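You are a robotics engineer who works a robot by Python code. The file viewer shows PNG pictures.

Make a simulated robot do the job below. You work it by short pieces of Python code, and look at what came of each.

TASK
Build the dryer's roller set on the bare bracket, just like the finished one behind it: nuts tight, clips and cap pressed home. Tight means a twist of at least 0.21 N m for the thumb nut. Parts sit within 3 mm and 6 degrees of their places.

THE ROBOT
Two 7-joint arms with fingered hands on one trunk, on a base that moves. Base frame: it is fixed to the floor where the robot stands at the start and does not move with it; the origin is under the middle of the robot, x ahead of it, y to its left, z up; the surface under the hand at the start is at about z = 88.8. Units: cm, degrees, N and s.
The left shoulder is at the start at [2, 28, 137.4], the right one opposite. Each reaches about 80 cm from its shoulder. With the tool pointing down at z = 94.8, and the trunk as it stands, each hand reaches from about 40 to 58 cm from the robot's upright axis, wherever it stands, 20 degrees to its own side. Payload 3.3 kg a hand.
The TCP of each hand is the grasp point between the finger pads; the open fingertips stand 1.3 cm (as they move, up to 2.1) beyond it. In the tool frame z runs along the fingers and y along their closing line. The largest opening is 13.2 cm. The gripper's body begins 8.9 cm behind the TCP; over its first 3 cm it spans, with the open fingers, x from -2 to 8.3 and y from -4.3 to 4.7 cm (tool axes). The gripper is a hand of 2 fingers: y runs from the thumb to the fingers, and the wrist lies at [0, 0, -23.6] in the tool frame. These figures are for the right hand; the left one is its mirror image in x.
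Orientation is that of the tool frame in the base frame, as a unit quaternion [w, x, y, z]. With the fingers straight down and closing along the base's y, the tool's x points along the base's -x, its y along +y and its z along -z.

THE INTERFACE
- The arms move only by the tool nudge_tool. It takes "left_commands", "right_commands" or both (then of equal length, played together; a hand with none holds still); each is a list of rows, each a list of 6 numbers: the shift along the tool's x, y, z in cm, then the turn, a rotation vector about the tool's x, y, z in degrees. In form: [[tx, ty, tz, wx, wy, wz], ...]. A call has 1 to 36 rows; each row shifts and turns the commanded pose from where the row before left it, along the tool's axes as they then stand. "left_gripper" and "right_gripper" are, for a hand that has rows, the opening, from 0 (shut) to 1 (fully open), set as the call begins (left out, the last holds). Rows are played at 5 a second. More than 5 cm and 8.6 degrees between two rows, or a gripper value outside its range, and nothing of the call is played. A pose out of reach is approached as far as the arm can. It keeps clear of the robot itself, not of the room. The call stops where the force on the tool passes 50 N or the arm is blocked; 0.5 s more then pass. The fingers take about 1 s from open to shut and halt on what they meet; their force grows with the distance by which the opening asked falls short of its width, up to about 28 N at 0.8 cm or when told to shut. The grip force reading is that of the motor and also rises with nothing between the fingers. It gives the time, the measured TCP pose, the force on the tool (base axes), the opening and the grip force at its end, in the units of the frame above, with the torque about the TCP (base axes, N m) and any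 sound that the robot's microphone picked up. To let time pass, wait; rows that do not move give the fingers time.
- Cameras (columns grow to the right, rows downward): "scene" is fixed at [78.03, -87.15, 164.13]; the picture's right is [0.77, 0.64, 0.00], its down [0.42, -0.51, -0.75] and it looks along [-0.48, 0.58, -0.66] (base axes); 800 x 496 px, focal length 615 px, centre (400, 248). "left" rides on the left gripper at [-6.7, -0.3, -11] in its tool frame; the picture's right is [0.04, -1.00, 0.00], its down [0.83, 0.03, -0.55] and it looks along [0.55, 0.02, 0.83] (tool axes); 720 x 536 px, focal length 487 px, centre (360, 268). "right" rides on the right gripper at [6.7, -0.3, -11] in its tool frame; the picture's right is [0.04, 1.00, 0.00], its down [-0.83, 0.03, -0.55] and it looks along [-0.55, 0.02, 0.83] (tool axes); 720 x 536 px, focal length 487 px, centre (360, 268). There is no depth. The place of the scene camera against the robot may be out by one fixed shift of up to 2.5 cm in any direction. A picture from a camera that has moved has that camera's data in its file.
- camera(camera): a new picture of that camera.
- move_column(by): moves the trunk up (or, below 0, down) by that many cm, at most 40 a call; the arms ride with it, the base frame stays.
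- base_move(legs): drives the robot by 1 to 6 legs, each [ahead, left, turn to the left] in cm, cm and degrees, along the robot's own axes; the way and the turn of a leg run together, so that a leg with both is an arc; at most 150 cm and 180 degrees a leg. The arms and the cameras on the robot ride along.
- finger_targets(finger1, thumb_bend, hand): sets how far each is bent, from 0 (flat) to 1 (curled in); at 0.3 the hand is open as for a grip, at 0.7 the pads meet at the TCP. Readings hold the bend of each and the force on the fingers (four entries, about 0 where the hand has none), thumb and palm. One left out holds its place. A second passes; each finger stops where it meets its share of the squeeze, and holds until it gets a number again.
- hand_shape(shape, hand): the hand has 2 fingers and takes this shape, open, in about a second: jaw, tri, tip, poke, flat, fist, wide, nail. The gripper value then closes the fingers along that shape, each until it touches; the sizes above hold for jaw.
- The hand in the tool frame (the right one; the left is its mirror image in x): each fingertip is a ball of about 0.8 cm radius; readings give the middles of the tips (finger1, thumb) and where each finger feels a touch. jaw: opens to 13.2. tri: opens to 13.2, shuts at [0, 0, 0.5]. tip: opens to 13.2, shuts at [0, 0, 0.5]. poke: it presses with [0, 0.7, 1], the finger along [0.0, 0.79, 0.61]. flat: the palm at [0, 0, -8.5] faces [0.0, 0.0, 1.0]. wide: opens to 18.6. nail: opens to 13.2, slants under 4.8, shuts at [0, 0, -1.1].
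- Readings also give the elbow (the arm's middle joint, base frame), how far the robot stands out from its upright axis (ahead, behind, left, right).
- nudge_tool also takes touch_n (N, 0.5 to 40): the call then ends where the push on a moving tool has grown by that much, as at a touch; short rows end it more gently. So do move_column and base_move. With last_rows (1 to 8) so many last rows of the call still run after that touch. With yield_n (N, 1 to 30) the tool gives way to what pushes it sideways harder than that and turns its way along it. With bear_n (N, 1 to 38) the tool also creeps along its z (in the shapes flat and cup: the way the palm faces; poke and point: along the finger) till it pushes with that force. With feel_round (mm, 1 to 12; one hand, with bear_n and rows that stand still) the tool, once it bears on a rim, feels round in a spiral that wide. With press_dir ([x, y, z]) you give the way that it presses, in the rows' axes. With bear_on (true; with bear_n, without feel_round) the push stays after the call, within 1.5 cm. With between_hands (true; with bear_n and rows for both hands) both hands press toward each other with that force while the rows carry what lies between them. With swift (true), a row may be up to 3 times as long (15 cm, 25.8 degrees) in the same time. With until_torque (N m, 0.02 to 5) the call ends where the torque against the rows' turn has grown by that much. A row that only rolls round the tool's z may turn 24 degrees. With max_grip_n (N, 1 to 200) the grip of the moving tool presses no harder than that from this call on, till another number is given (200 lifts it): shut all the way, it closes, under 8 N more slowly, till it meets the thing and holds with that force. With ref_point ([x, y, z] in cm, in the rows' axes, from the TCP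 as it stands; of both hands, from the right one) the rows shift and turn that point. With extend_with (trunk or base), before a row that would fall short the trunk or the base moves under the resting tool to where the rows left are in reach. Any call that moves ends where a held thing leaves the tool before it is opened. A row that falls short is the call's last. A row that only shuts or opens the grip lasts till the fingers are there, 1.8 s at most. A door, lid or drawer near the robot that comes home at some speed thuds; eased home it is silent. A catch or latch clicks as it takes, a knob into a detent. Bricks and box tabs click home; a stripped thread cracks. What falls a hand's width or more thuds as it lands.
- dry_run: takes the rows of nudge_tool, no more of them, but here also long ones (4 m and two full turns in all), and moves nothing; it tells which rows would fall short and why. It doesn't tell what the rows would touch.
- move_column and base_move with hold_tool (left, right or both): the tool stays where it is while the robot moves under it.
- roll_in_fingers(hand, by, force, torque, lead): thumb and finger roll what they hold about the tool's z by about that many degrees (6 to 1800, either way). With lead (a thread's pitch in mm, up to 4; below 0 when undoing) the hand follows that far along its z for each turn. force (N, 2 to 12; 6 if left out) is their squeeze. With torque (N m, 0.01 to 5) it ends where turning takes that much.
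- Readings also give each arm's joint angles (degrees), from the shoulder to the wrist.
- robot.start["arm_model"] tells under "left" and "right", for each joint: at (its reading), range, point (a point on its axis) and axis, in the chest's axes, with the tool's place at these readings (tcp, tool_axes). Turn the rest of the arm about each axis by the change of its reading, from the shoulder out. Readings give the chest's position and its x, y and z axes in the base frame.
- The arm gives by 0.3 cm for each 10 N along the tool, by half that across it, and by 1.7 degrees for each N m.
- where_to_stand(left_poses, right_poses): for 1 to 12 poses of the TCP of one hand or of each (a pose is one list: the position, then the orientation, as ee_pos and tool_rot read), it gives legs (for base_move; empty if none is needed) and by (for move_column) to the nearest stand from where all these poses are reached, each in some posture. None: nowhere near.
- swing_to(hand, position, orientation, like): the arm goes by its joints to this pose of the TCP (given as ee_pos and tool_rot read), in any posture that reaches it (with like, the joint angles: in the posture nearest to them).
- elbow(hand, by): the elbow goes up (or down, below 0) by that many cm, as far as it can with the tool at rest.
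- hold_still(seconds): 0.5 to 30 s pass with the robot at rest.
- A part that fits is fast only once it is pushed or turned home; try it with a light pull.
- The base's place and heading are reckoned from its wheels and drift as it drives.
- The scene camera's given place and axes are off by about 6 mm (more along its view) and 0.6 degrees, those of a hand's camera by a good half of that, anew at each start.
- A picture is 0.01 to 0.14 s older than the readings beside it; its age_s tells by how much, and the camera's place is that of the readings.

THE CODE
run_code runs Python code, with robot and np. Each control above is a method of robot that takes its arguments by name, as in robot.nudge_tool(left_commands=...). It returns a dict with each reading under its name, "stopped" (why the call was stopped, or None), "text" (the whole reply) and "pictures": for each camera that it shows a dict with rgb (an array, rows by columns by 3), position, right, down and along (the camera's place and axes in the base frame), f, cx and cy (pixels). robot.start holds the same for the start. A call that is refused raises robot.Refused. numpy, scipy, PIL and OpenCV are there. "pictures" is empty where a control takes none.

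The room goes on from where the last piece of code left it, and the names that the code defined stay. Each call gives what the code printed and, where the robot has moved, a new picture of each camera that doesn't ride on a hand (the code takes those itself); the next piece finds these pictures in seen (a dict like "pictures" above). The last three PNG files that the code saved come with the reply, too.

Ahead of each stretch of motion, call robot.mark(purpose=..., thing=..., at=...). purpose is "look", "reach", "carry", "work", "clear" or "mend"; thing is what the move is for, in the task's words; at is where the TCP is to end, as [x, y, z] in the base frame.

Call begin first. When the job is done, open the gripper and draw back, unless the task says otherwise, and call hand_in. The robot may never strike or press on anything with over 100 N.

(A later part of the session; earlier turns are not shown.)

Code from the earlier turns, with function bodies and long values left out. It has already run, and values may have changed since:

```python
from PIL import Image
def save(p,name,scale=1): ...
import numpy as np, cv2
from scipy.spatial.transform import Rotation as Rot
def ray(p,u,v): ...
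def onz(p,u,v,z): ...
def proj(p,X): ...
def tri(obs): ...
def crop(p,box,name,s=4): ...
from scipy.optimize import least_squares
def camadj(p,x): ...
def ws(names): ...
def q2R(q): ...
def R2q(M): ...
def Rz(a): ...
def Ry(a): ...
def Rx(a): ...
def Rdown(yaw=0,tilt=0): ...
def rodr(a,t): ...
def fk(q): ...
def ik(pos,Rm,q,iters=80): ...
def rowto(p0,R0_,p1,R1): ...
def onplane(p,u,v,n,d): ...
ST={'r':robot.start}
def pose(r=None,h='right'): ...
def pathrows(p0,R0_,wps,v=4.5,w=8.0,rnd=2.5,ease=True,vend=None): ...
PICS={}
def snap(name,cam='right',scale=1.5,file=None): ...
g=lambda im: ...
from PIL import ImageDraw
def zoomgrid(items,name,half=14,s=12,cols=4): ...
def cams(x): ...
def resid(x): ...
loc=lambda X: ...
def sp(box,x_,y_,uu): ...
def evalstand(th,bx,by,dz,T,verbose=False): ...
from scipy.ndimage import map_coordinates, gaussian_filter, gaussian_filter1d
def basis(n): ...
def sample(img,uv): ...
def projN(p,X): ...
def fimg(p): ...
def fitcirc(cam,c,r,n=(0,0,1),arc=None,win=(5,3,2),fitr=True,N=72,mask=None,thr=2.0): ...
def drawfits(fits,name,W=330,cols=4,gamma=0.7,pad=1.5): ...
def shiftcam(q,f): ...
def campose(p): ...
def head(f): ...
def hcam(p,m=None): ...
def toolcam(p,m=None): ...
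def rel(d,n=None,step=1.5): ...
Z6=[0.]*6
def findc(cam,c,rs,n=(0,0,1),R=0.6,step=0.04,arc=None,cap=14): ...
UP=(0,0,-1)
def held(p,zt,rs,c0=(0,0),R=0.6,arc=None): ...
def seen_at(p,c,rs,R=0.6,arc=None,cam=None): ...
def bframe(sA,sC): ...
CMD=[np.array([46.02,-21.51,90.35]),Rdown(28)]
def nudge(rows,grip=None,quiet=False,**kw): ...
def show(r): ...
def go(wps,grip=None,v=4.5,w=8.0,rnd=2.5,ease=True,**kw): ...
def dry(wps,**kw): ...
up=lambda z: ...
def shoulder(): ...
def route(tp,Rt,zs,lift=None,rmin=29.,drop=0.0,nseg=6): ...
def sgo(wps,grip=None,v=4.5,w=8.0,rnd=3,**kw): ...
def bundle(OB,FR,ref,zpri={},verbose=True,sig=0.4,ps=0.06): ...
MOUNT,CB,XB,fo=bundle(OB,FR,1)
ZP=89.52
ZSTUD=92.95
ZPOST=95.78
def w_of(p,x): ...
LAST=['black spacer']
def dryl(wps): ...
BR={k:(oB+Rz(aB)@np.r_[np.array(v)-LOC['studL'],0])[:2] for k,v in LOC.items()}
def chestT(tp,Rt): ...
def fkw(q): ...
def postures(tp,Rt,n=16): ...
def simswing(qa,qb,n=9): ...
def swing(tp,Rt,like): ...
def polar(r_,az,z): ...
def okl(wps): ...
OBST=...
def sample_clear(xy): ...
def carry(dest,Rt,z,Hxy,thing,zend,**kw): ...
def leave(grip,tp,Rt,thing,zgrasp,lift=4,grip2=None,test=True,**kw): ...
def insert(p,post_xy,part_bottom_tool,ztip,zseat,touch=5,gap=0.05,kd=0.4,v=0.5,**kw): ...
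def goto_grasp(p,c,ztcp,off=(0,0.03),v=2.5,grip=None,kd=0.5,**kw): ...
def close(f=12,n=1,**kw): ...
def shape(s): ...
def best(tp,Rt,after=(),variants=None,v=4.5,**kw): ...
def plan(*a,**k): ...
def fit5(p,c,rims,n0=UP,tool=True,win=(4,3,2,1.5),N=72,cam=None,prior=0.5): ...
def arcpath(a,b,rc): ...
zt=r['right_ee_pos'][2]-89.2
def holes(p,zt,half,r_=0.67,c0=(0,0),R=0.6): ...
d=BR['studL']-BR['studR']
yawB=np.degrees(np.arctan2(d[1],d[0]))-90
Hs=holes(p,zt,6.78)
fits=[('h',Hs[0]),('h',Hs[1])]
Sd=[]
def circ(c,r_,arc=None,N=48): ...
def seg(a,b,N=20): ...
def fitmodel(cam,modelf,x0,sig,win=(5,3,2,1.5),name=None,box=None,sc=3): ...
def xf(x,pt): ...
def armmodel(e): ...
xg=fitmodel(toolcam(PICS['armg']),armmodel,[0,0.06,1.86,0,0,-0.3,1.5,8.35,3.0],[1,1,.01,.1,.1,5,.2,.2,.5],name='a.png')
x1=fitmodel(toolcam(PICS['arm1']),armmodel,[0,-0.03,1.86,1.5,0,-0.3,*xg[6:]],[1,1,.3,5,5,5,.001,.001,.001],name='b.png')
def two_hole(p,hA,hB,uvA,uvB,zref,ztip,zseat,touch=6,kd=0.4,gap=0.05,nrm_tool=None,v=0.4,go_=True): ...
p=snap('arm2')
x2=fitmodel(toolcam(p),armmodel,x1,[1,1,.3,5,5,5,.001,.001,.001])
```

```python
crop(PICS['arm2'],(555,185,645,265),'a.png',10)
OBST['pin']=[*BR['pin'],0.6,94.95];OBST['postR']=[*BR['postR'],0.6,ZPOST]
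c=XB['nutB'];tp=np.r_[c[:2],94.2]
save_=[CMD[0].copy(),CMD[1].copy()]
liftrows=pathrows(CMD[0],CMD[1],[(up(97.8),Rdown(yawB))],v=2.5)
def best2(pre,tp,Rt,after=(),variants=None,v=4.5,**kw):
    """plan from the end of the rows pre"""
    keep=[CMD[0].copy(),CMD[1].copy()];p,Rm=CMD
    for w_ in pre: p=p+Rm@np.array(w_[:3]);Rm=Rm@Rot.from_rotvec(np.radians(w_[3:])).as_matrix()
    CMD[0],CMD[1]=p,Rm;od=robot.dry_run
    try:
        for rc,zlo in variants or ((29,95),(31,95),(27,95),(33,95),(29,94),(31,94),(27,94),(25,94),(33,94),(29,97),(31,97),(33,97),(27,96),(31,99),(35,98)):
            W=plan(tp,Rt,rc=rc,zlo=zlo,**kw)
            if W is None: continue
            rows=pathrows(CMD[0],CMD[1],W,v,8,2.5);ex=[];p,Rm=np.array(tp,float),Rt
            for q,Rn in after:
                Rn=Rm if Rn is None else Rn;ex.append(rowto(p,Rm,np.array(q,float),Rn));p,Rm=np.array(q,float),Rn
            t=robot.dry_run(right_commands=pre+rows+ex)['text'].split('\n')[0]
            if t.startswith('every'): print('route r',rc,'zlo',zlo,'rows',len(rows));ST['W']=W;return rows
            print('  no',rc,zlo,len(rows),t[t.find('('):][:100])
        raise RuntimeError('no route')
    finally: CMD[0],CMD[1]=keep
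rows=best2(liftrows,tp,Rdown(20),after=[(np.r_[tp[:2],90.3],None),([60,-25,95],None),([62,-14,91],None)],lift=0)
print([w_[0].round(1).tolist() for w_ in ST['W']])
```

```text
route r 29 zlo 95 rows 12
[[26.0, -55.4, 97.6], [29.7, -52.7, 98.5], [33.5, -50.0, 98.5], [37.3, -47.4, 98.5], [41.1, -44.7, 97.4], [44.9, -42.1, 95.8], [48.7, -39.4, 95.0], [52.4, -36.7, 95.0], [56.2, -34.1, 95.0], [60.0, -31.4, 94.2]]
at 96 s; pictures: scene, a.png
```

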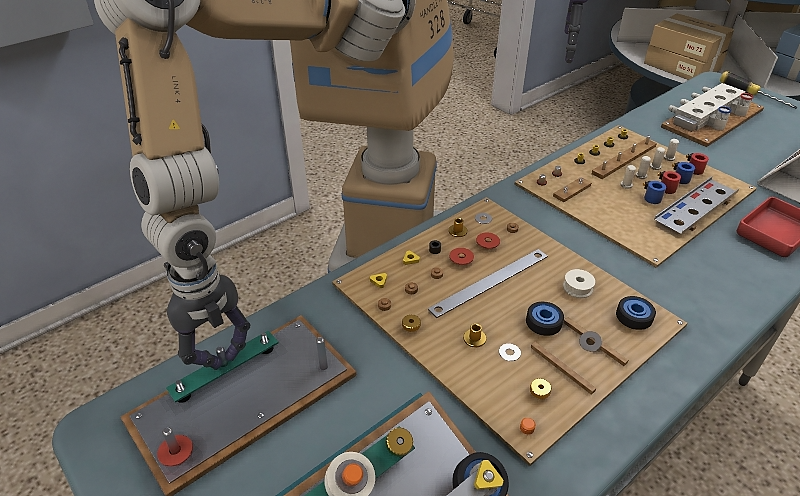

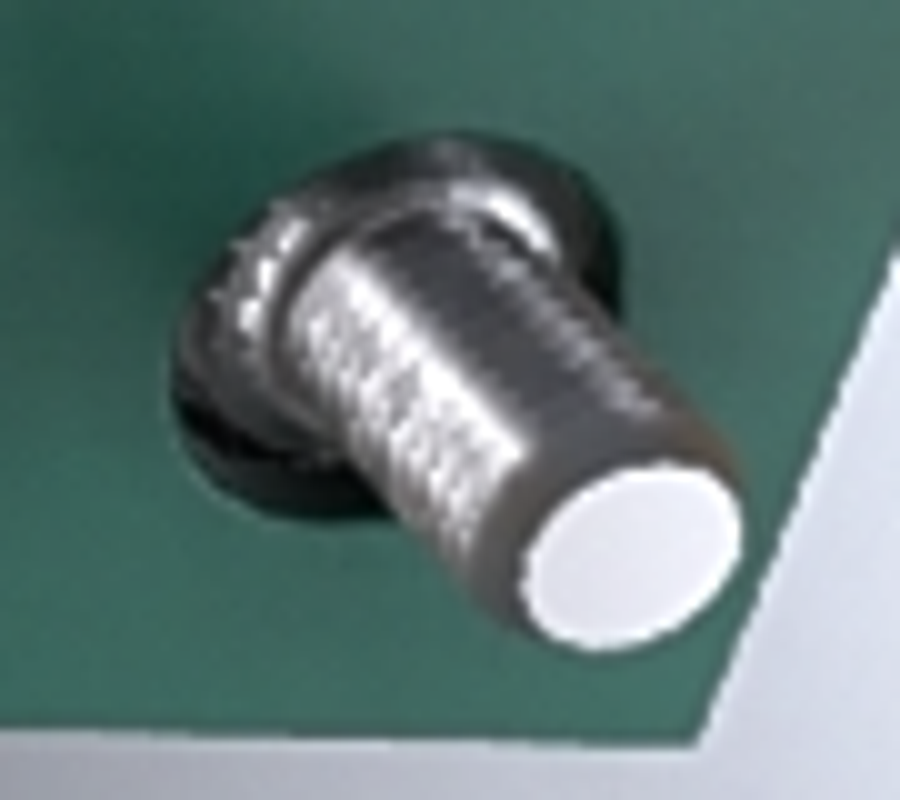

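```python
liftrows=pathrows(CMD[0],CMD[1],[(up(98.2),Rdown(yawB))],v=2.5)
rows=best2(liftrows,tp,Rdown(60),after=[(np.r_[tp[:2],90.3],None),([60,-25,95],None),([62,-14,91],None)],lift=0)
robot.mark(purpose='clear',thing='green idler arm',at=[22.2,-57.8,98.2])
nudge([Z6],0.25,quiet=True);nudge(liftrows)
robot.mark(purpose='reach',thing='thumb nut',at=[float(c[0]),float(c[1]),90.35]);LAST[0]='thumb nut'
shape('tip')
r=nudge(rows,0.37);print(r['right_fingertips'])
p=snap('nutBh');Fs=seen_at(p,np.r_[c[:2],90.3],[0.4,(1.48,0,(60,100))]);print([(F['c'],F['r']) for F in Fs]);drawfits([('nut',Fs)],'a.png',W=500)
```

```text
route r 29 zlo 95 rows 12
t 98.8 stop None p [ 22.31 -57.9   98.25] yaw -11.6 zax [0.001, 0.006] F [0.6, -0.9, -0.6] M [-0.02, 0.03, 0.03] w 3.37 g 0.1 q [47, 142, -121, 110, -25, 16, 6]
   dev [0.11 0.11 0.08]
t 99.7 stop None p [ 22.31 -57.89  98.24] yaw -11.6 zax [0.002, 0.004] F [-0.7, 0.4, -0.4] M [0.0, 0.03, 0.01] w 13.15 g 0.0 q [47, 142, -121, 110, -25, 16, 6]
   tips [[0.03, 7.27, 0.54], [0.02, -7.29, 0.63]]
t 102.8 stop None p [ 59.77 -31.53  94.43] yaw 59.7 zax [-0.003, 0.001] F [-0.1, -0.1, 1.1] M [-0.01, 0.05, -0.01] w 4.88 g 0.0 q [66, 72, -72, 79, -83, -6, -26]
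   dev [-0.3  -0.12  0.24]
[[-0.02, 3.24, 0.48], [0.0, -3.3, 0.51]]
[(array([ 59.82, -31.29,  90.3 ]), np.float64(0.41039804231408206)), (array([ 59.83, -31.3 ,  90.3 ]), np.float64(1.3828362601557038))]
at 103 s; pictures: scene, nutBh.png, a.png
```

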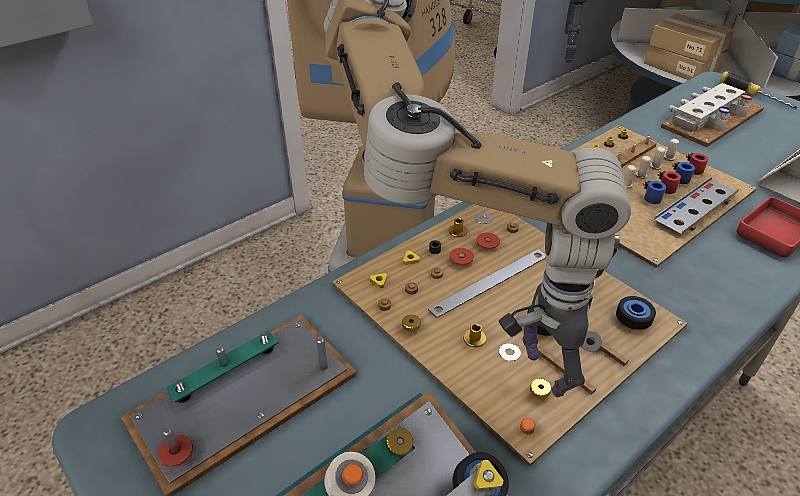

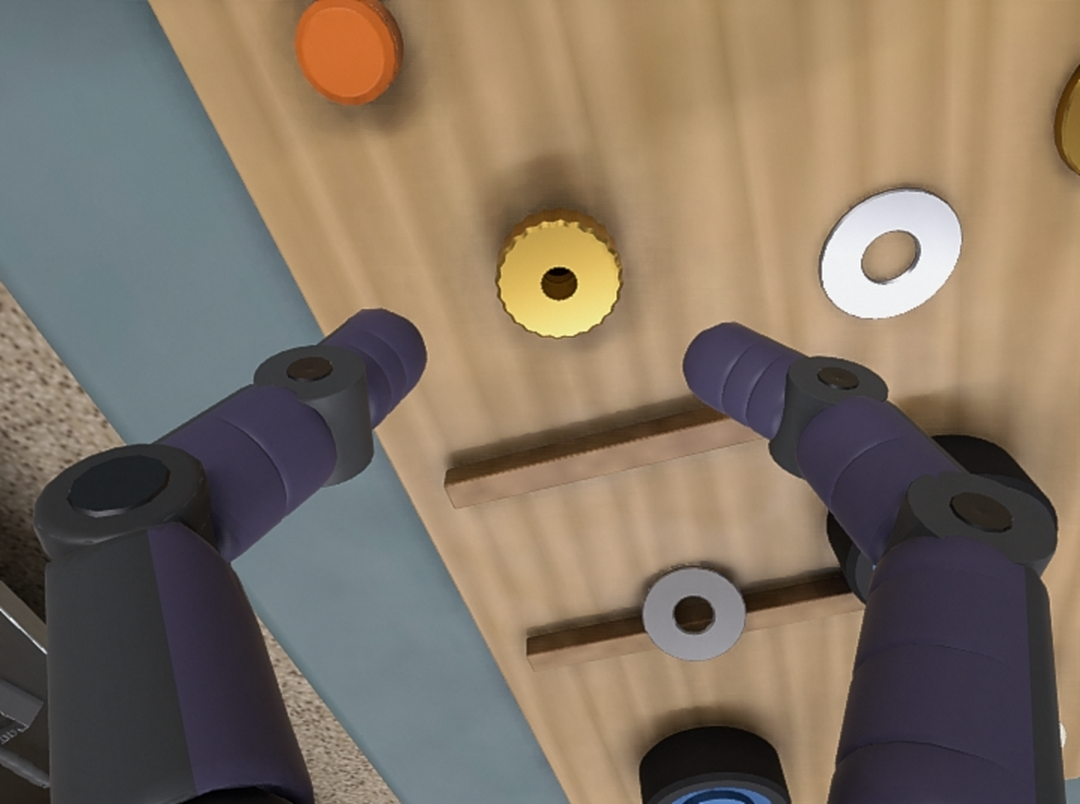

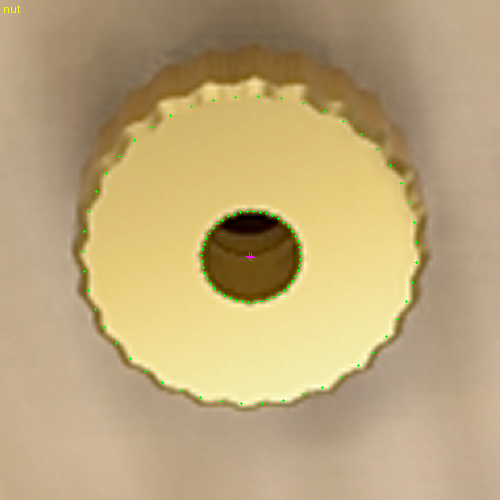

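```python
goto_grasp(p,Fs[0]['c'],90.27,off=(0,0.0))
r=close(10);zt=r['right_ee_pos'][2]-90.3
NUTR=[0.41,(1.4,0,(180,60))]
p=snap('g',scale=0);Fs=held(p,zt,NUTR)
carry(BR['studR'],Rdown(35),98.0,Fs[0]['c'],'thumb nut',93.0,hb=1.6)
p=snap('nut1');Fs=held(p,zt,NUTR)
Fp=seen_at(p,np.r_[BR['studR'],ZP+2.0],[(0.67,0,(215,110)),(0.39,ZSTUD-0.1-ZP-2,(215,110))],R=0.5);print([(F['c'],F['r'],F['n']) for F in Fp]);drawfits([('stud',Fp),('held',Fs)],'a.png',W=600,pad=1.6)
```

```text
grasp correction [-0.06  0.2  -3.98]
t 103.9 stop None p [ 60.12 -31.27  90.45] yaw 59.7 zax [-0.001, 0.002] F [0.2, 0.4, 0.7] M [0.01, -0.02, -0.02] w 4.88 g 0.0 q [64, 69, -79, 75, -75, -5, -27]
   dev [ 0.18 -0.03  0.18]
t 105.5 stop None p [ 60.12 -31.29  90.45] yaw 59.6 zax [-0.001, 0.002] F [-0.7, 0.4, 0.9] M [-0.01, 0.02, 0.01] w 2.56 g 10.5 q [64, 69, -79, 76, -75, -5, -27]
   dev [ 0.14 -0.04  0.14]
   tips [[0.0, 1.92, 0.55], [-0.01, -2.06, 0.4]] [8.0, 0.1, 0.0, 0.0, 7.3, 0.1]
  held rim [ 0.31 -0.    0.15] r 0.420 n 1.00
  held rim [ 0.25 -0.    0.15] r 1.351 n 0.92
route r 29 zlo 95 rows 14 zmax 98.7
t 108.9 stop None p [ 20.85 -64.25  97.81] yaw 34.9 zax [-0.003, -0.003] F [-0.9, 0.9, -0.2] M [-0.01, 0.02, 0.02] w 2.5 g 10.1 q [66, 143, -116, 88, -49, 20, -59]
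   dev [-0.25 -0.05 -0.19]
  held rim [ 0.4  -0.04  0.15] r 0.434 n 1.00
  held rim [ 0.27 -0.05  0.15] r 1.364 n 0.83
[(array([ 20.85, -64.39,  91.52]), np.float64(0.6704888308456114), 0.9555555555555556), (array([ 20.86, -64.28,  92.85]), np.float64(0.4739038662392739), 0.7111111111111111)]
at 109 s; pictures: scene, nut1.png, a.png
```

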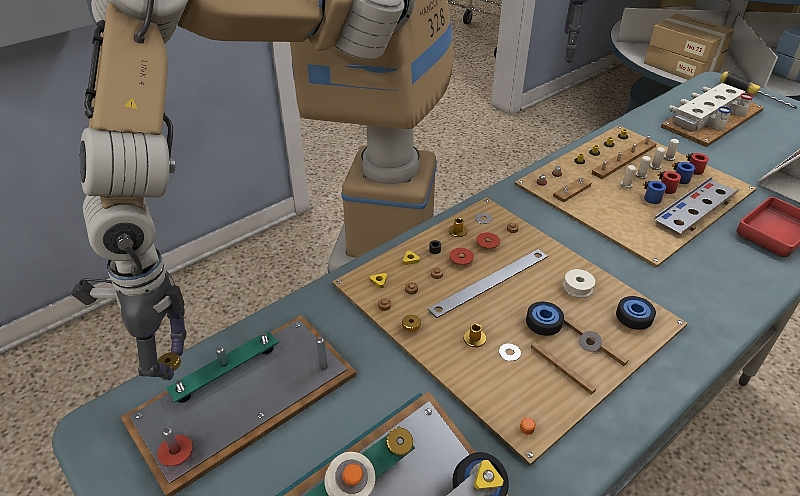

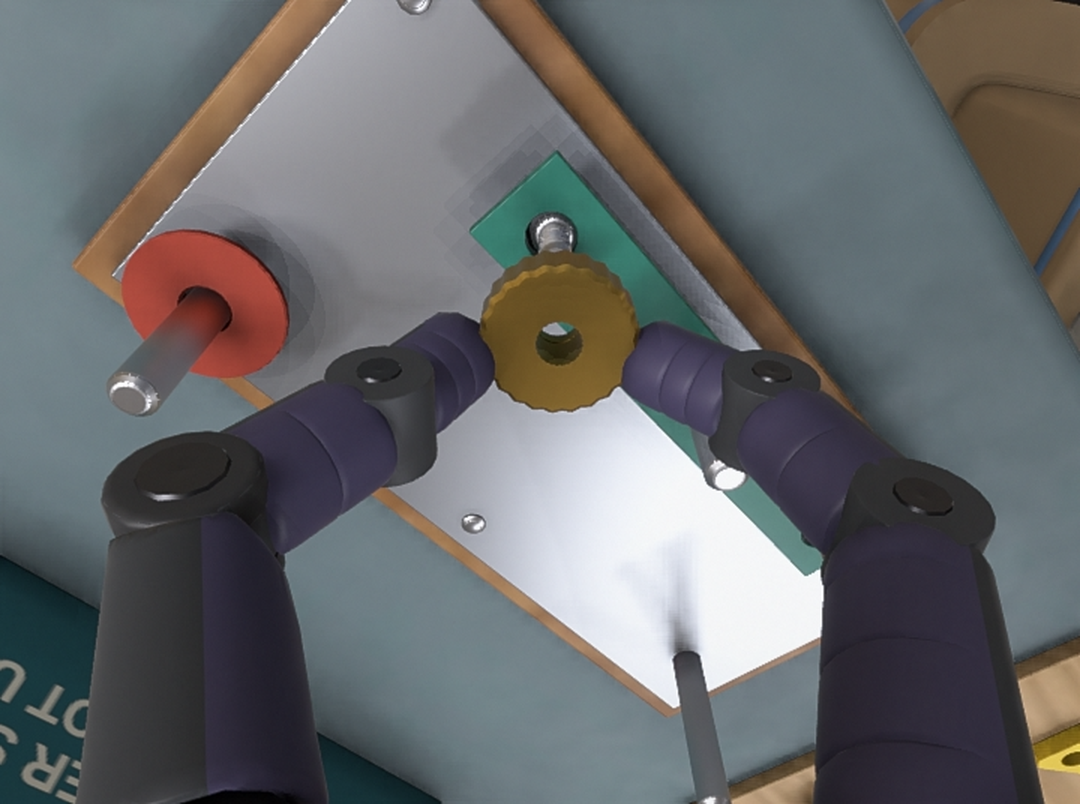

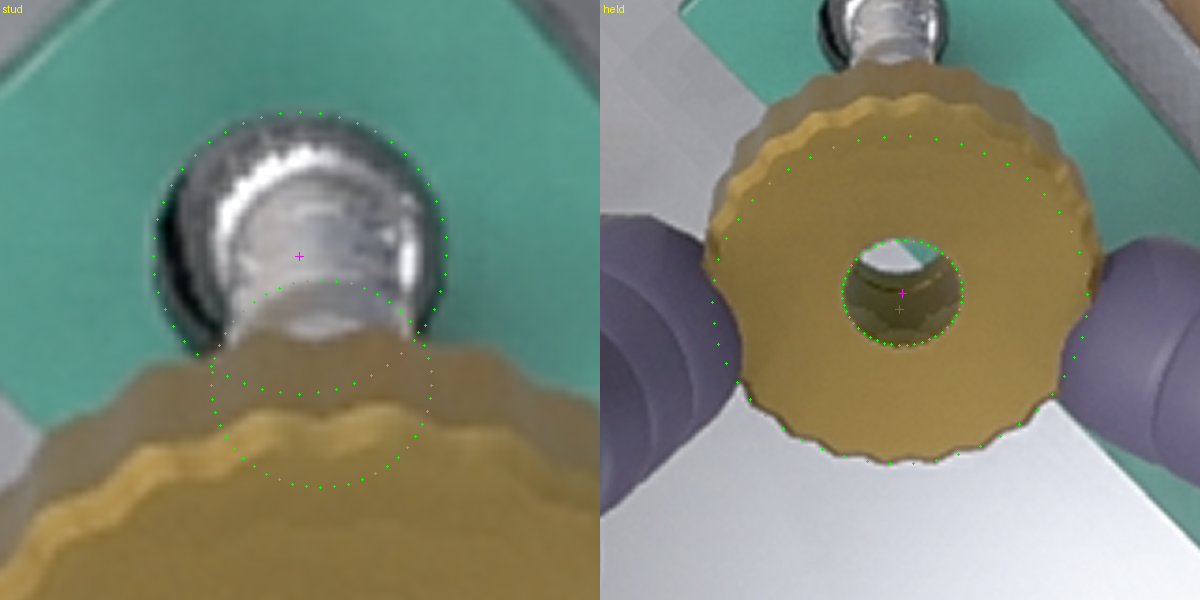

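```python
def nutmodel(e):
    ro,rb,hh=e
    return [circ([0,0,0],0.41),circ([0,0,0.04],ro,(180,62),96),circ([0,0,hh],rb,(0,70),96),circ([0,0,0.0],ro-0.06,(0,70),96)]
hp=PICS['nutBh'];t_=hp['Rt'].T@(np.array([59.82,-31.29,90.3])-hp['tcp'][0])
x0_=fitmodel(toolcam(hp),nutmodel,[*t_,0,0,0,1.43,1.45,0.95],[1,1,.02,.1,.1,.01,.1,.1,.2])
xg=fitmodel(toolcam(PICS['g']),nutmodel,[0.31,0,0.15,0,0,0,*x0_[6:]],[1,1,.3,15,15,.01,.001,.001,.001],name='a.png')
x1=fitmodel(toolcam(PICS['nut1']),nutmodel,[0.4,-0.04,0.15,0,-6,0,*x0_[6:]],[1,1,.3,15,15,.01,.001,.001,.001],name='b.png',win=(6,4,3,2,1.5))
print(xf(xg,[0,0,1.5]),xf(x1,[0,0,1.5]))
```

```text
model [-0.22  0.07  4.13  0.    0.    0.    1.42  1.47  0.91] inliers 0.94
  model [ 0.3   0.    0.19 -0.22 -2.54  0.    1.42  1.47  0.91] inliers 0.85
  model [ 0.41 -0.03  0.13  0.3  -6.42  0.    1.42  1.47  0.91] inliers 0.81
[0.23 0.01 1.69] [ 0.24 -0.04  1.62]
at 109 s; pictures: a.png, b.png
```

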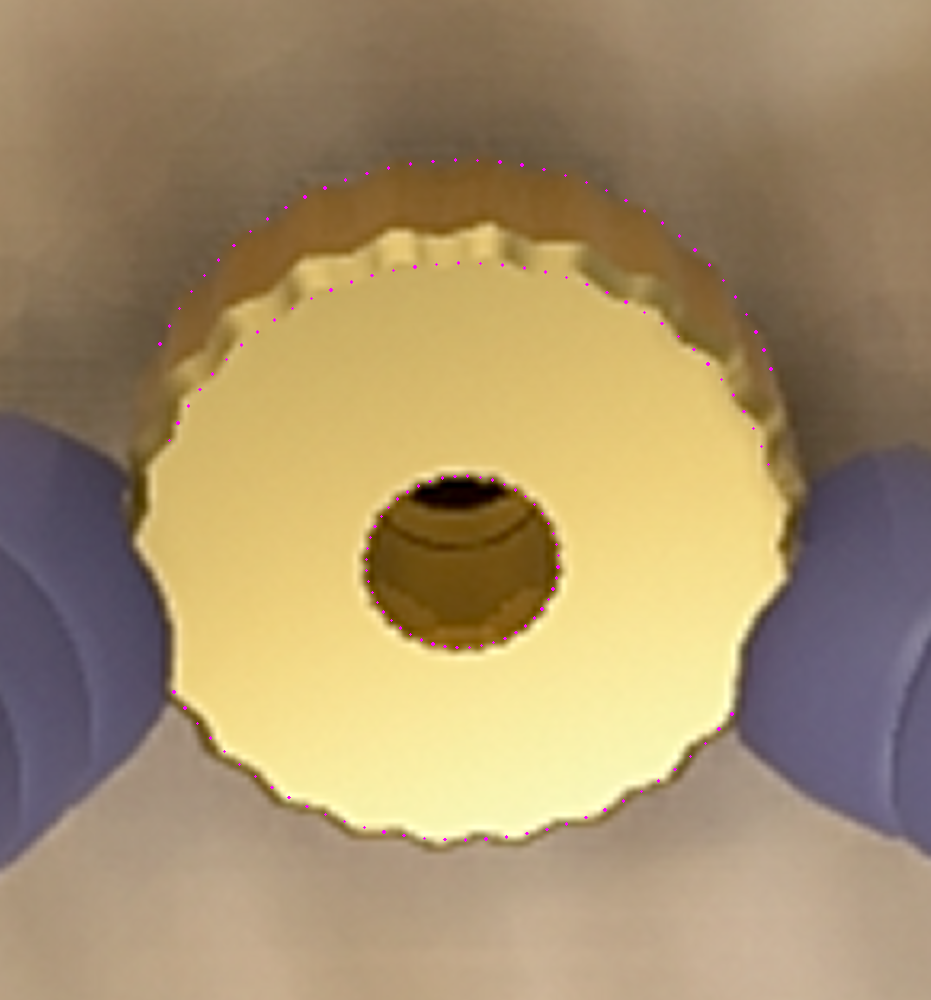

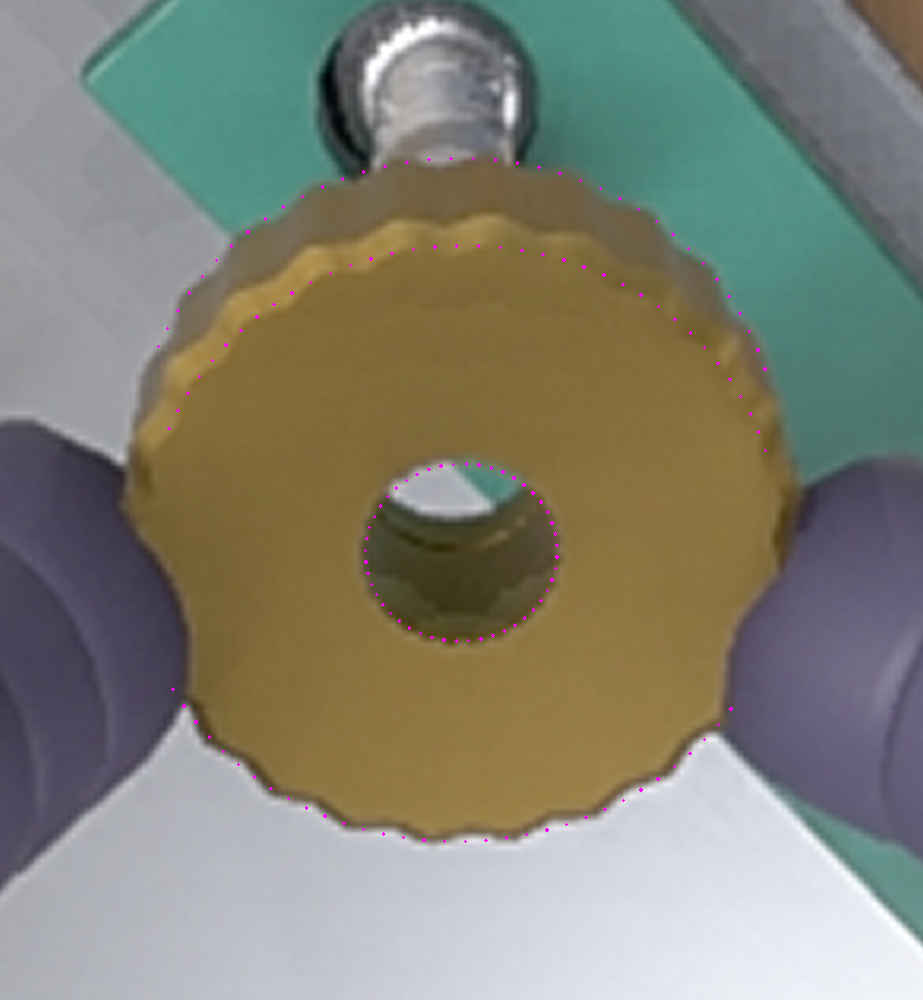

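```python
def brmodel(e):
    x0,x1,hy,sx,sy,cx=e   # origin: between the studs, on the plate's top; x toward the posts
    return [seg([x0,-hy,0],[x0,hy,0],60),seg([x1,-hy,0],[x1,hy,0],60),seg([x0,hy,0],[x1,hy,0],30),seg([x0,-hy,0],[x1,-hy,0],30),
            circ([sx,sy,0.02],0.45,N=24),circ([sx,-sy,0.02],0.45,N=24),circ([cx,0,0.02],0.45,N=24)]
p=PICS['arm1']
xb=fitmodel(hcam(p),brmodel,[22.19,-57.99,ZP+0.14,0,0,-11.1,-1.8,10.8,14.0,-0.8,13.1,10.0],[.03,.03,.03,.05,.05,.2,.5,.5,.5,.3,.3,.3],name='a.png',win=(8,5,3,2,1.5))
for k in('stL1','stR1','pR1','pR3','nut1'):
    print(k);xx=fitmodel(hcam(PICS[k]),brmodel,[22.19,-57.78,ZP,0,0,-11.1,*xb[6:]],[.3,.3,.15,.1,.1,.2]+[.001]*6,win=(8,5,3,2,1.5),name='b.png' if k=='nut1' else None)
    print('   ',{n:xf(xx,v)[:2].round(2).tolist() for n,v in dict(studL=(0,6.78,0),studR=(0,-6.78,0),postL=(8.63,11.5,0),postR=(8.63,-11.5,0)).items()})
```

```text
model [ 22.19 -57.98  89.66   0.    -0.01 -10.94  -1.93  10.99  13.9   -0.96  12.98   9.93] inliers 0.82
stL1
  model [ 22.21 -57.72  89.49   0.02  -0.   -11.11  -1.93  10.99  13.9   -0.96  12.98   9.93] inliers 0.46
    {'studL': [23.52, -51.07], 'studR': [20.91, -64.37], 'postL': [32.9, -48.1], 'postR': [28.46, -70.67]}
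stR1
  model [ 22.07 -57.71  89.52   0.02   0.04 -11.11  -1.93  10.99  13.9   -0.96  12.98   9.93] inliers 0.64
    {'studL': [23.38, -51.06], 'studR': [20.77, -64.36], 'postL': [32.76, -48.09], 'postR': [28.33, -70.66]}
pR1
  model [ 22.09 -57.92  89.68   0.01  -0.02 -11.17  -1.93  10.99  13.9   -0.96  12.98   9.93] inliers 0.34
    {'studL': [23.4, -51.26], 'studR': [20.77, -64.57], 'postL': [32.78, -48.3], 'postR': [28.33, -70.87]}
pR3
  model [ 22.16 -57.86  89.49   0.     0.   -11.1   -1.93  10.99  13.9   -0.96  12.98   9.93] inliers 0.14
    {'studL': [23.46, -51.21], 'studR': [20.85, -64.51], 'postL': [32.84, -48.24], 'postR': [28.41, -70.81]}
nut1
  model [ 22.07 -57.68  89.52   0.06   0.02 -11.01  -1.93  10.99  13.9   -0.96  12.98   9.93] inliers 0.50
    {'studL': [23.37, -51.02], 'studR': [20.78, -64.33], 'postL': [32.74, -48.04], 'postR': [28.35, -70.62]}
at 109 s; pictures: a.png, b.png
```

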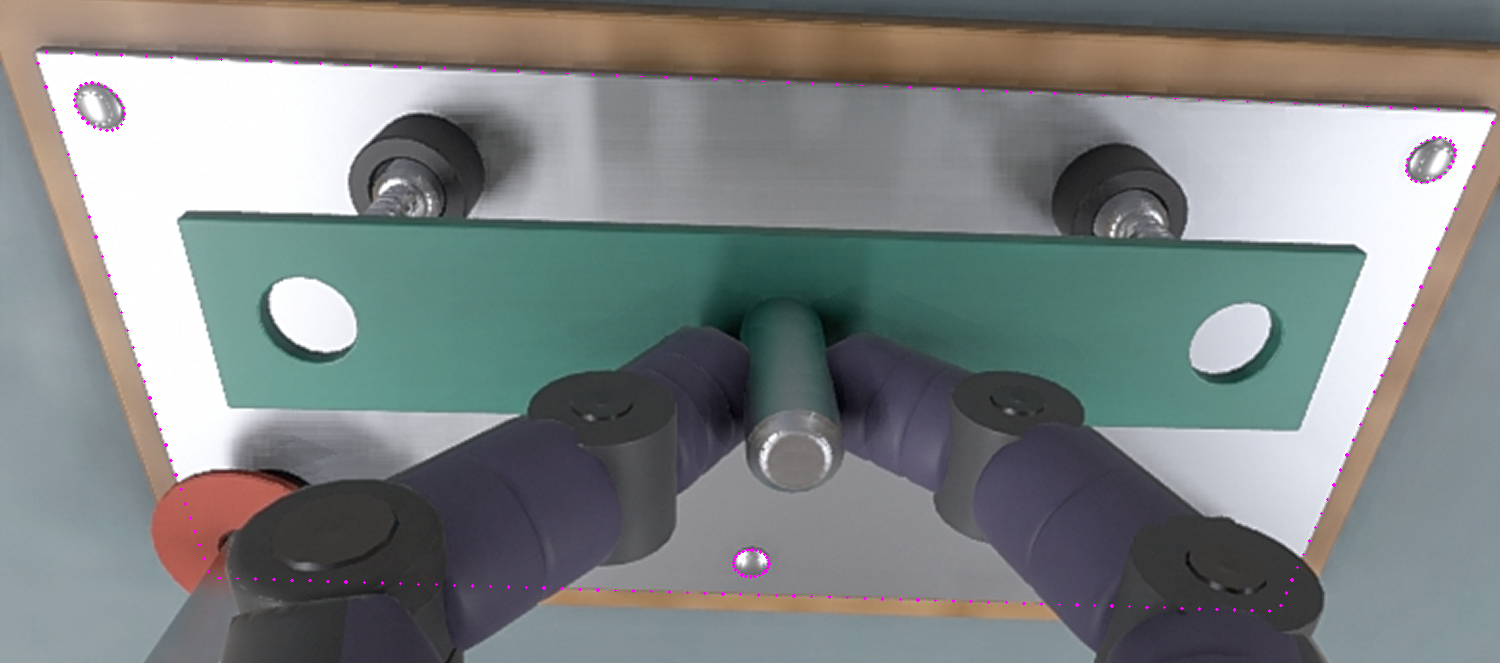

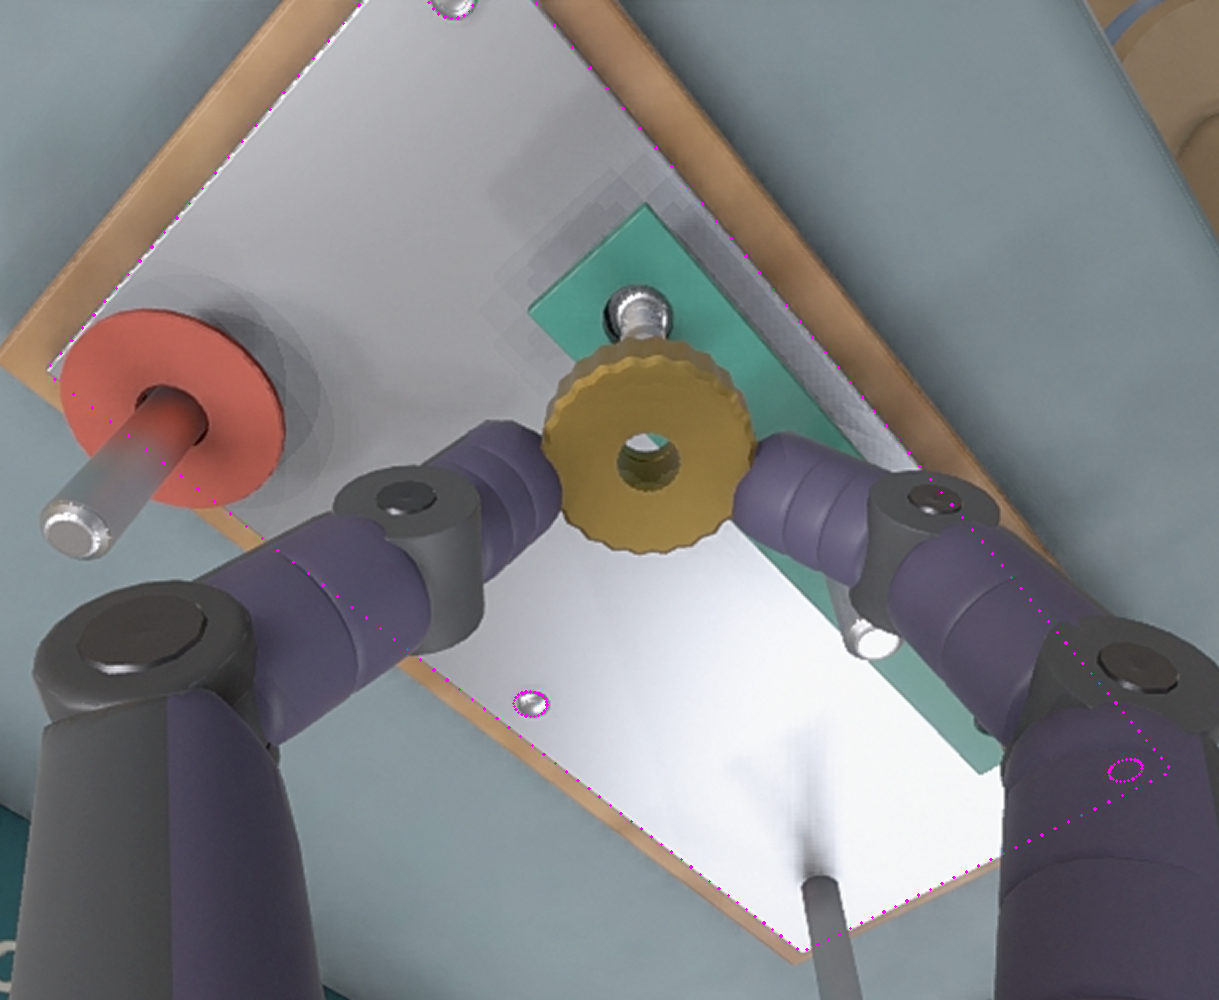

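```python
BRX=xb[6:].copy();BRL=dict(studL=(0,6.78,0),studR=(0,-6.78,0),postL=(8.62,11.5,0),postR=(8.62,-11.52,0),pin=(0,0,0));BR0=[22.15,-57.78,ZP,0,0,-11.1]
def bracket(p,name=None,s=0.3):
    xx=fitmodel(hcam(p),brmodel,[*BR0,*BRX],[s,s,.15,.1,.1,.2]+[.001]*6,win=(8,5,3,2,1.5),name=name)
    return {n:xf(xx,v) for n,v in BRL.items()}
def align(p,bot_tool,n_tool,target,kd=0.4,level=1.0):
    """pose that puts the part's bottom centre at target with its axis upright"""
    t=p['tcp'][0];b=w_of(p,bot_tool);nt=p['Rt']@np.array(n_tool,float)
    rv=np.cross(nt,[0,0,1]);rv=rv/max(np.linalg.norm(rv),1e-9)*np.arccos(np.clip(nt[2]/np.linalg.norm(nt),-1,1))*level;Rc=Rot.from_rotvec(rv)
    d=np.array(target)+Rc.apply(t-b)-t;print('  align shift',d,'turn',np.degrees(rv))
    return CMD[0]+d+kd*(t-CMD[0]),Rc.as_matrix()@CMD[1]
p=PICS['nut1'];B=bracket(p)
x1[4]=-7
a,Rn=align(p,xf(x1,[0,0,1.5]),xf(x1,UP)-x1[:3],B['studR']+[0,0,ZSTUD-ZP+0.45])
go([(a,Rn)],v=1.2,w=2.5)
p=snap('nut2');B=bracket(p)
x2=fitmodel(toolcam(p),nutmodel,x1,[1,1,.3,15,15,.01,.001,.001,.001],name='b.png');print(w_of(p,xf(x2,[0,0,1.5])),B['studR'])
```

```text
model [ 22.07 -57.68  89.52   0.06   0.02 -11.01  -1.93  10.99  13.9   -0.96  12.98   9.93] inliers 0.50
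  align shift [ 0.26  0.18 -2.84] turn [-3.68  5.7   0.  ]
t 110.2 stop None p [ 21.26 -64.16  94.97] yaw 35.1 zax [-0.099, -0.063] F [-0.6, 0.9, -0.4] M [-0.03, -0.01, 0.01] w 2.5 g 10.6 q [68, 138, -120, 90, -49, 11, -54]
   dev [ 0.04 -0.12 -0.09]
  model [ 22.08 -57.74  89.5    0.01   0.01 -11.07  -1.93  10.99  13.9   -0.96  12.98   9.93] inliers 0.44
  model [ 0.41 -0.03  0.13  0.7  -6.14  0.    1.42  1.47  0.91] inliers 0.85
[ 20.93 -64.45  93.39] [ 20.78 -64.39  89.5 ]
at 110 s; pictures: scene, nut2.png, b.png
```

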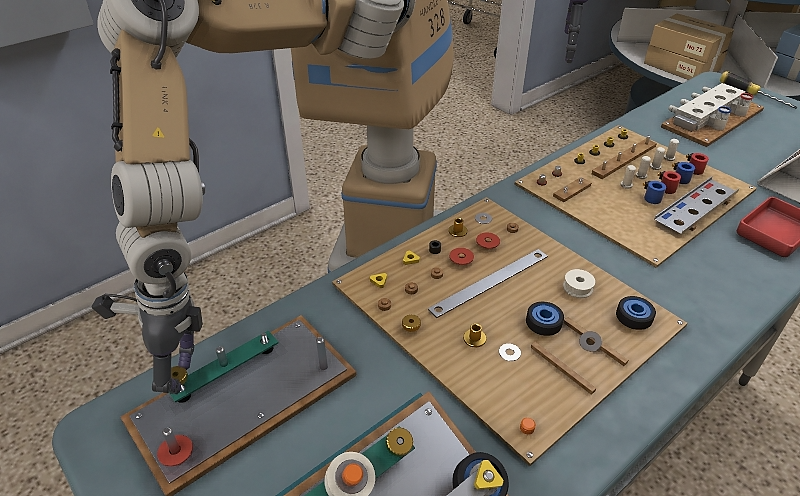

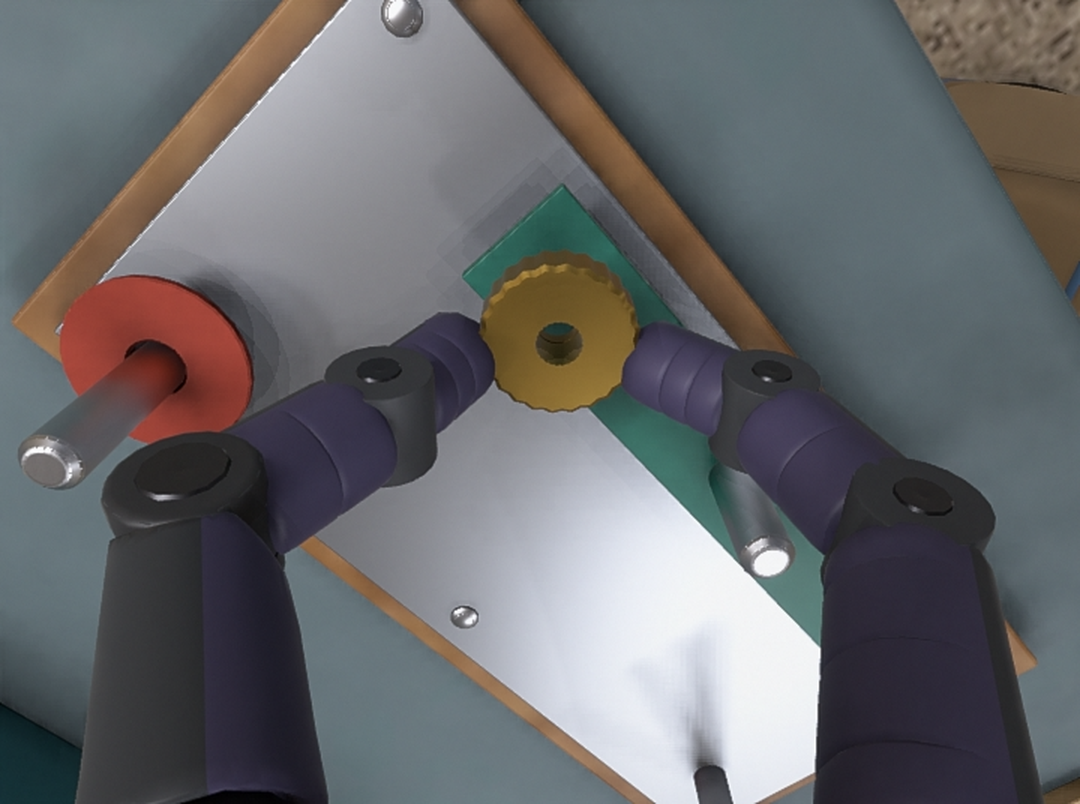

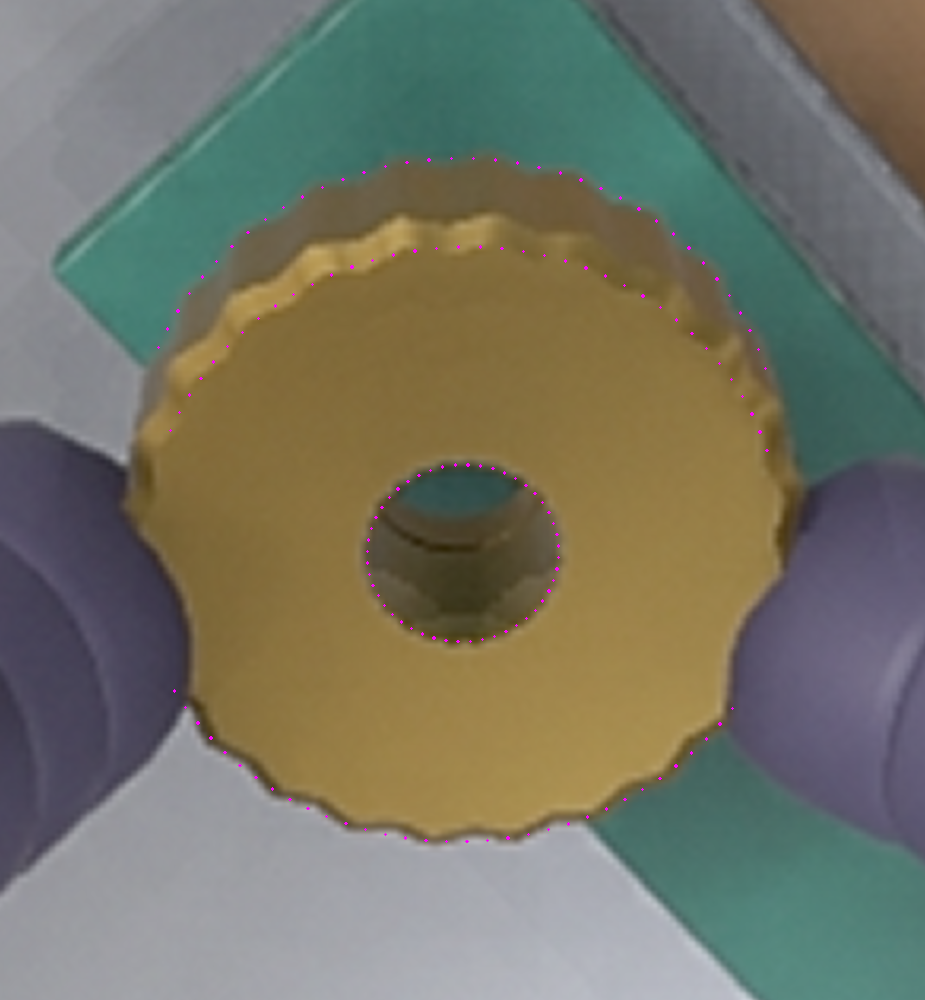

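```python
b=w_of(p,xf(x2,[0,0,1.5]));d=np.r_[(B['studR']-b)[:2],0]
a=CMD[0]+d
r=nudge(pathrows(CMD[0],CMD[1],[(a-[0,0,0.15],None),(a-[0,0,1.8],None)],v=0.16,rnd=0.05,ease=False),touch_n=3)
p=snap('nut3');B=bracket(p)
x3=fitmodel(toolcam(p),nutmodel,x2,[1,1,.3,15,15,.01,.001,.001,.001],name='b.png');print(w_of(p,xf(x3,[0,0,1.5])),B['studR'],p['Rt']@(xf(x3,UP)-x3[:3]))
```

```text
t 113.1 stop stopped in row 12 (right hand): the force on the tool changed by as much as was asked; the commanded pose now lies on the row's line, as far along as the tool got p [ 21.17 -64.13  93.55] yaw 35.1 zax [-0.099, -0.063] F [0.5, 0.1, 0.9] M [0.02, 0.0, 0.02] w 2.5 g 9.5 q [70, 137, -122, 89, -48, 10, -54]
   >> stopped in row 12 (right hand): the force on the tool changed by as much as was asked; the commanded pose now lies on the row's line, as far along as the tool got
   dev [ 0.08 -0.11  0.31]
  model [ 22.1  -57.74  89.45  -0.03  -0.01 -11.04  -1.93  10.99  13.9   -0.96  12.98   9.93] inliers 0.44
  model [ 0.46 -0.02  0.1   0.87 -7.41  0.    1.42  1.47  0.91] inliers 0.82
[ 20.82 -64.42  92.01] [ 20.8  -64.39  89.45] [-0.01  0.    1.  ]
at 113 s; pictures: scene, nut3.png, b.png
```

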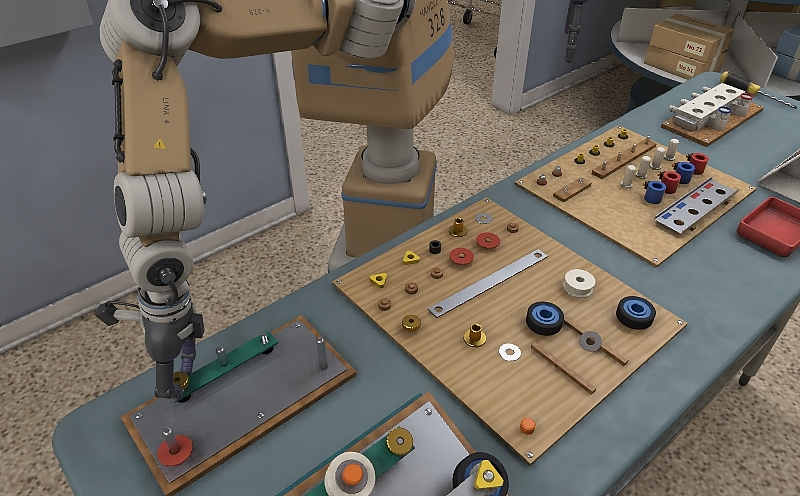

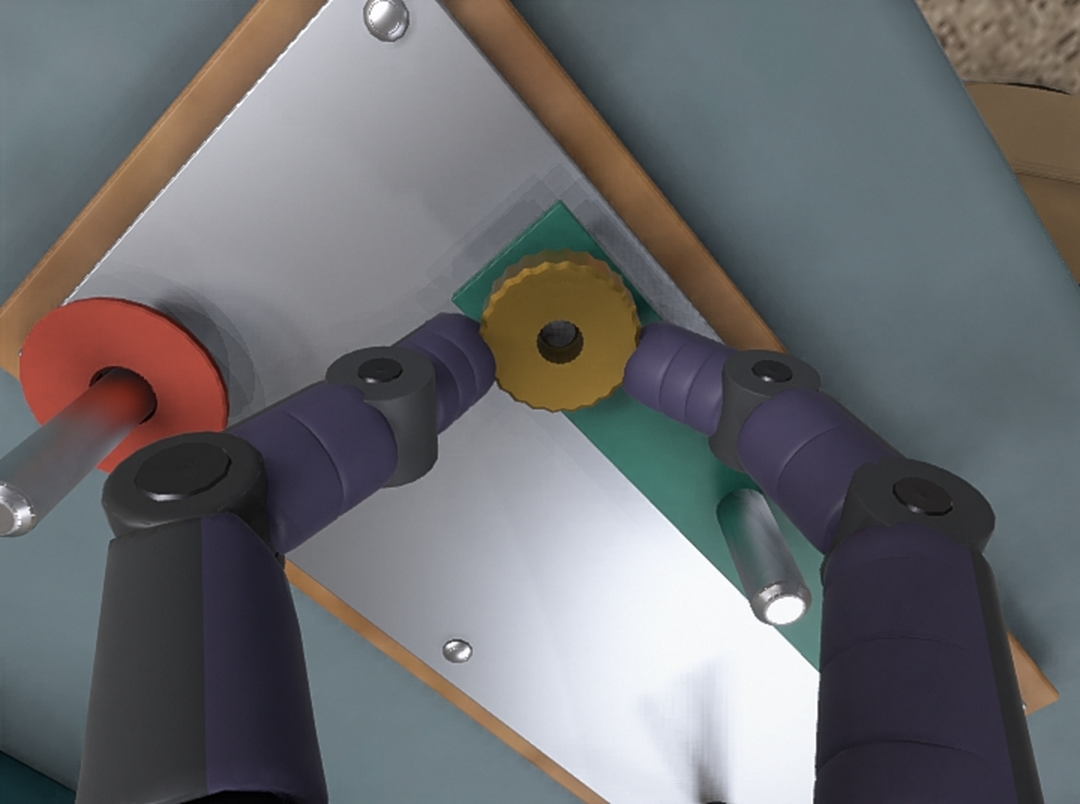

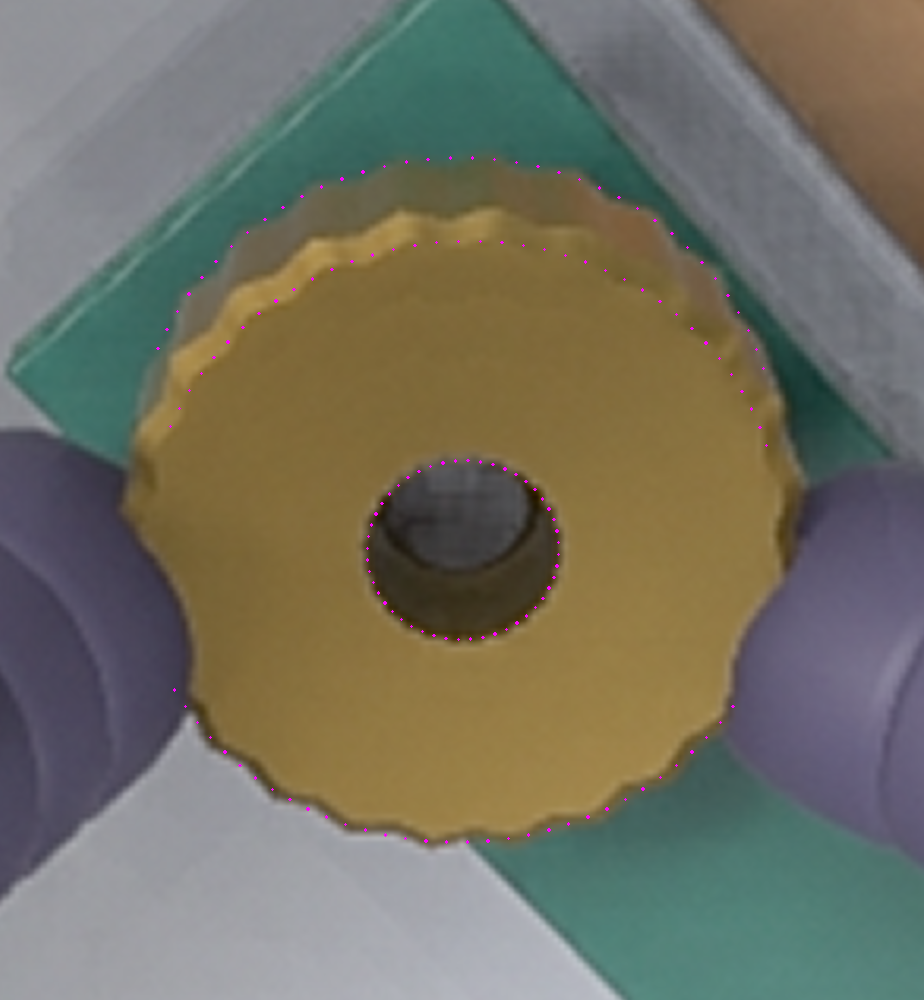

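```python
robot.mark(purpose='work',thing='thumb nut',at=[20.8,-64.39,93.0])
t=p['tcp'][0];tgt=np.r_[B['studR'][:2],93.47]
a=CMD[0]+(tgt-t)+0.4*(t-CMD[0]);Rn=Rdown(35)
nudge([Z6]+pathrows(CMD[0],CMD[1],[(a,Rn)],v=1,w=3),0.30)
p=snap('nut4',scale=0);x4=fitmodel(toolcam(p),nutmodel,[0,0,0,0,0,0,*x3[6:]],[1,1,.3,15,15,.01,.001,.001,.001],win=(10,6,4,3,2),name='b.png');B=bracket(p);print(w_of(p,xf(x4,[0,0,1.5])),B['studR'])
```

```text
t 115.1 stop None p [ 20.84 -64.39  93.42] yaw 35.0 zax [-0.003, 0.001] F [0.1, 0.4, 0.2] M [-0.04, 0.01, -0.01] w 4.09 g 0.1 q [72, 140, -125, 84, -45, 18, -60]
   dev [ 0.04  0.   -0.05]
  model [-0.02 -0.02 -0.12  1.16 -0.75  0.    1.42  1.47  0.91] inliers 0.85
  model [ 22.17 -57.71  89.57   0.06   0.02 -11.11  -1.93  10.99  13.9   -0.96  12.98   9.93] inliers 0.52
[ 20.9  -64.4   92.04] [ 20.87 -64.36  89.56]
at 115 s; pictures: scene, b.png
```

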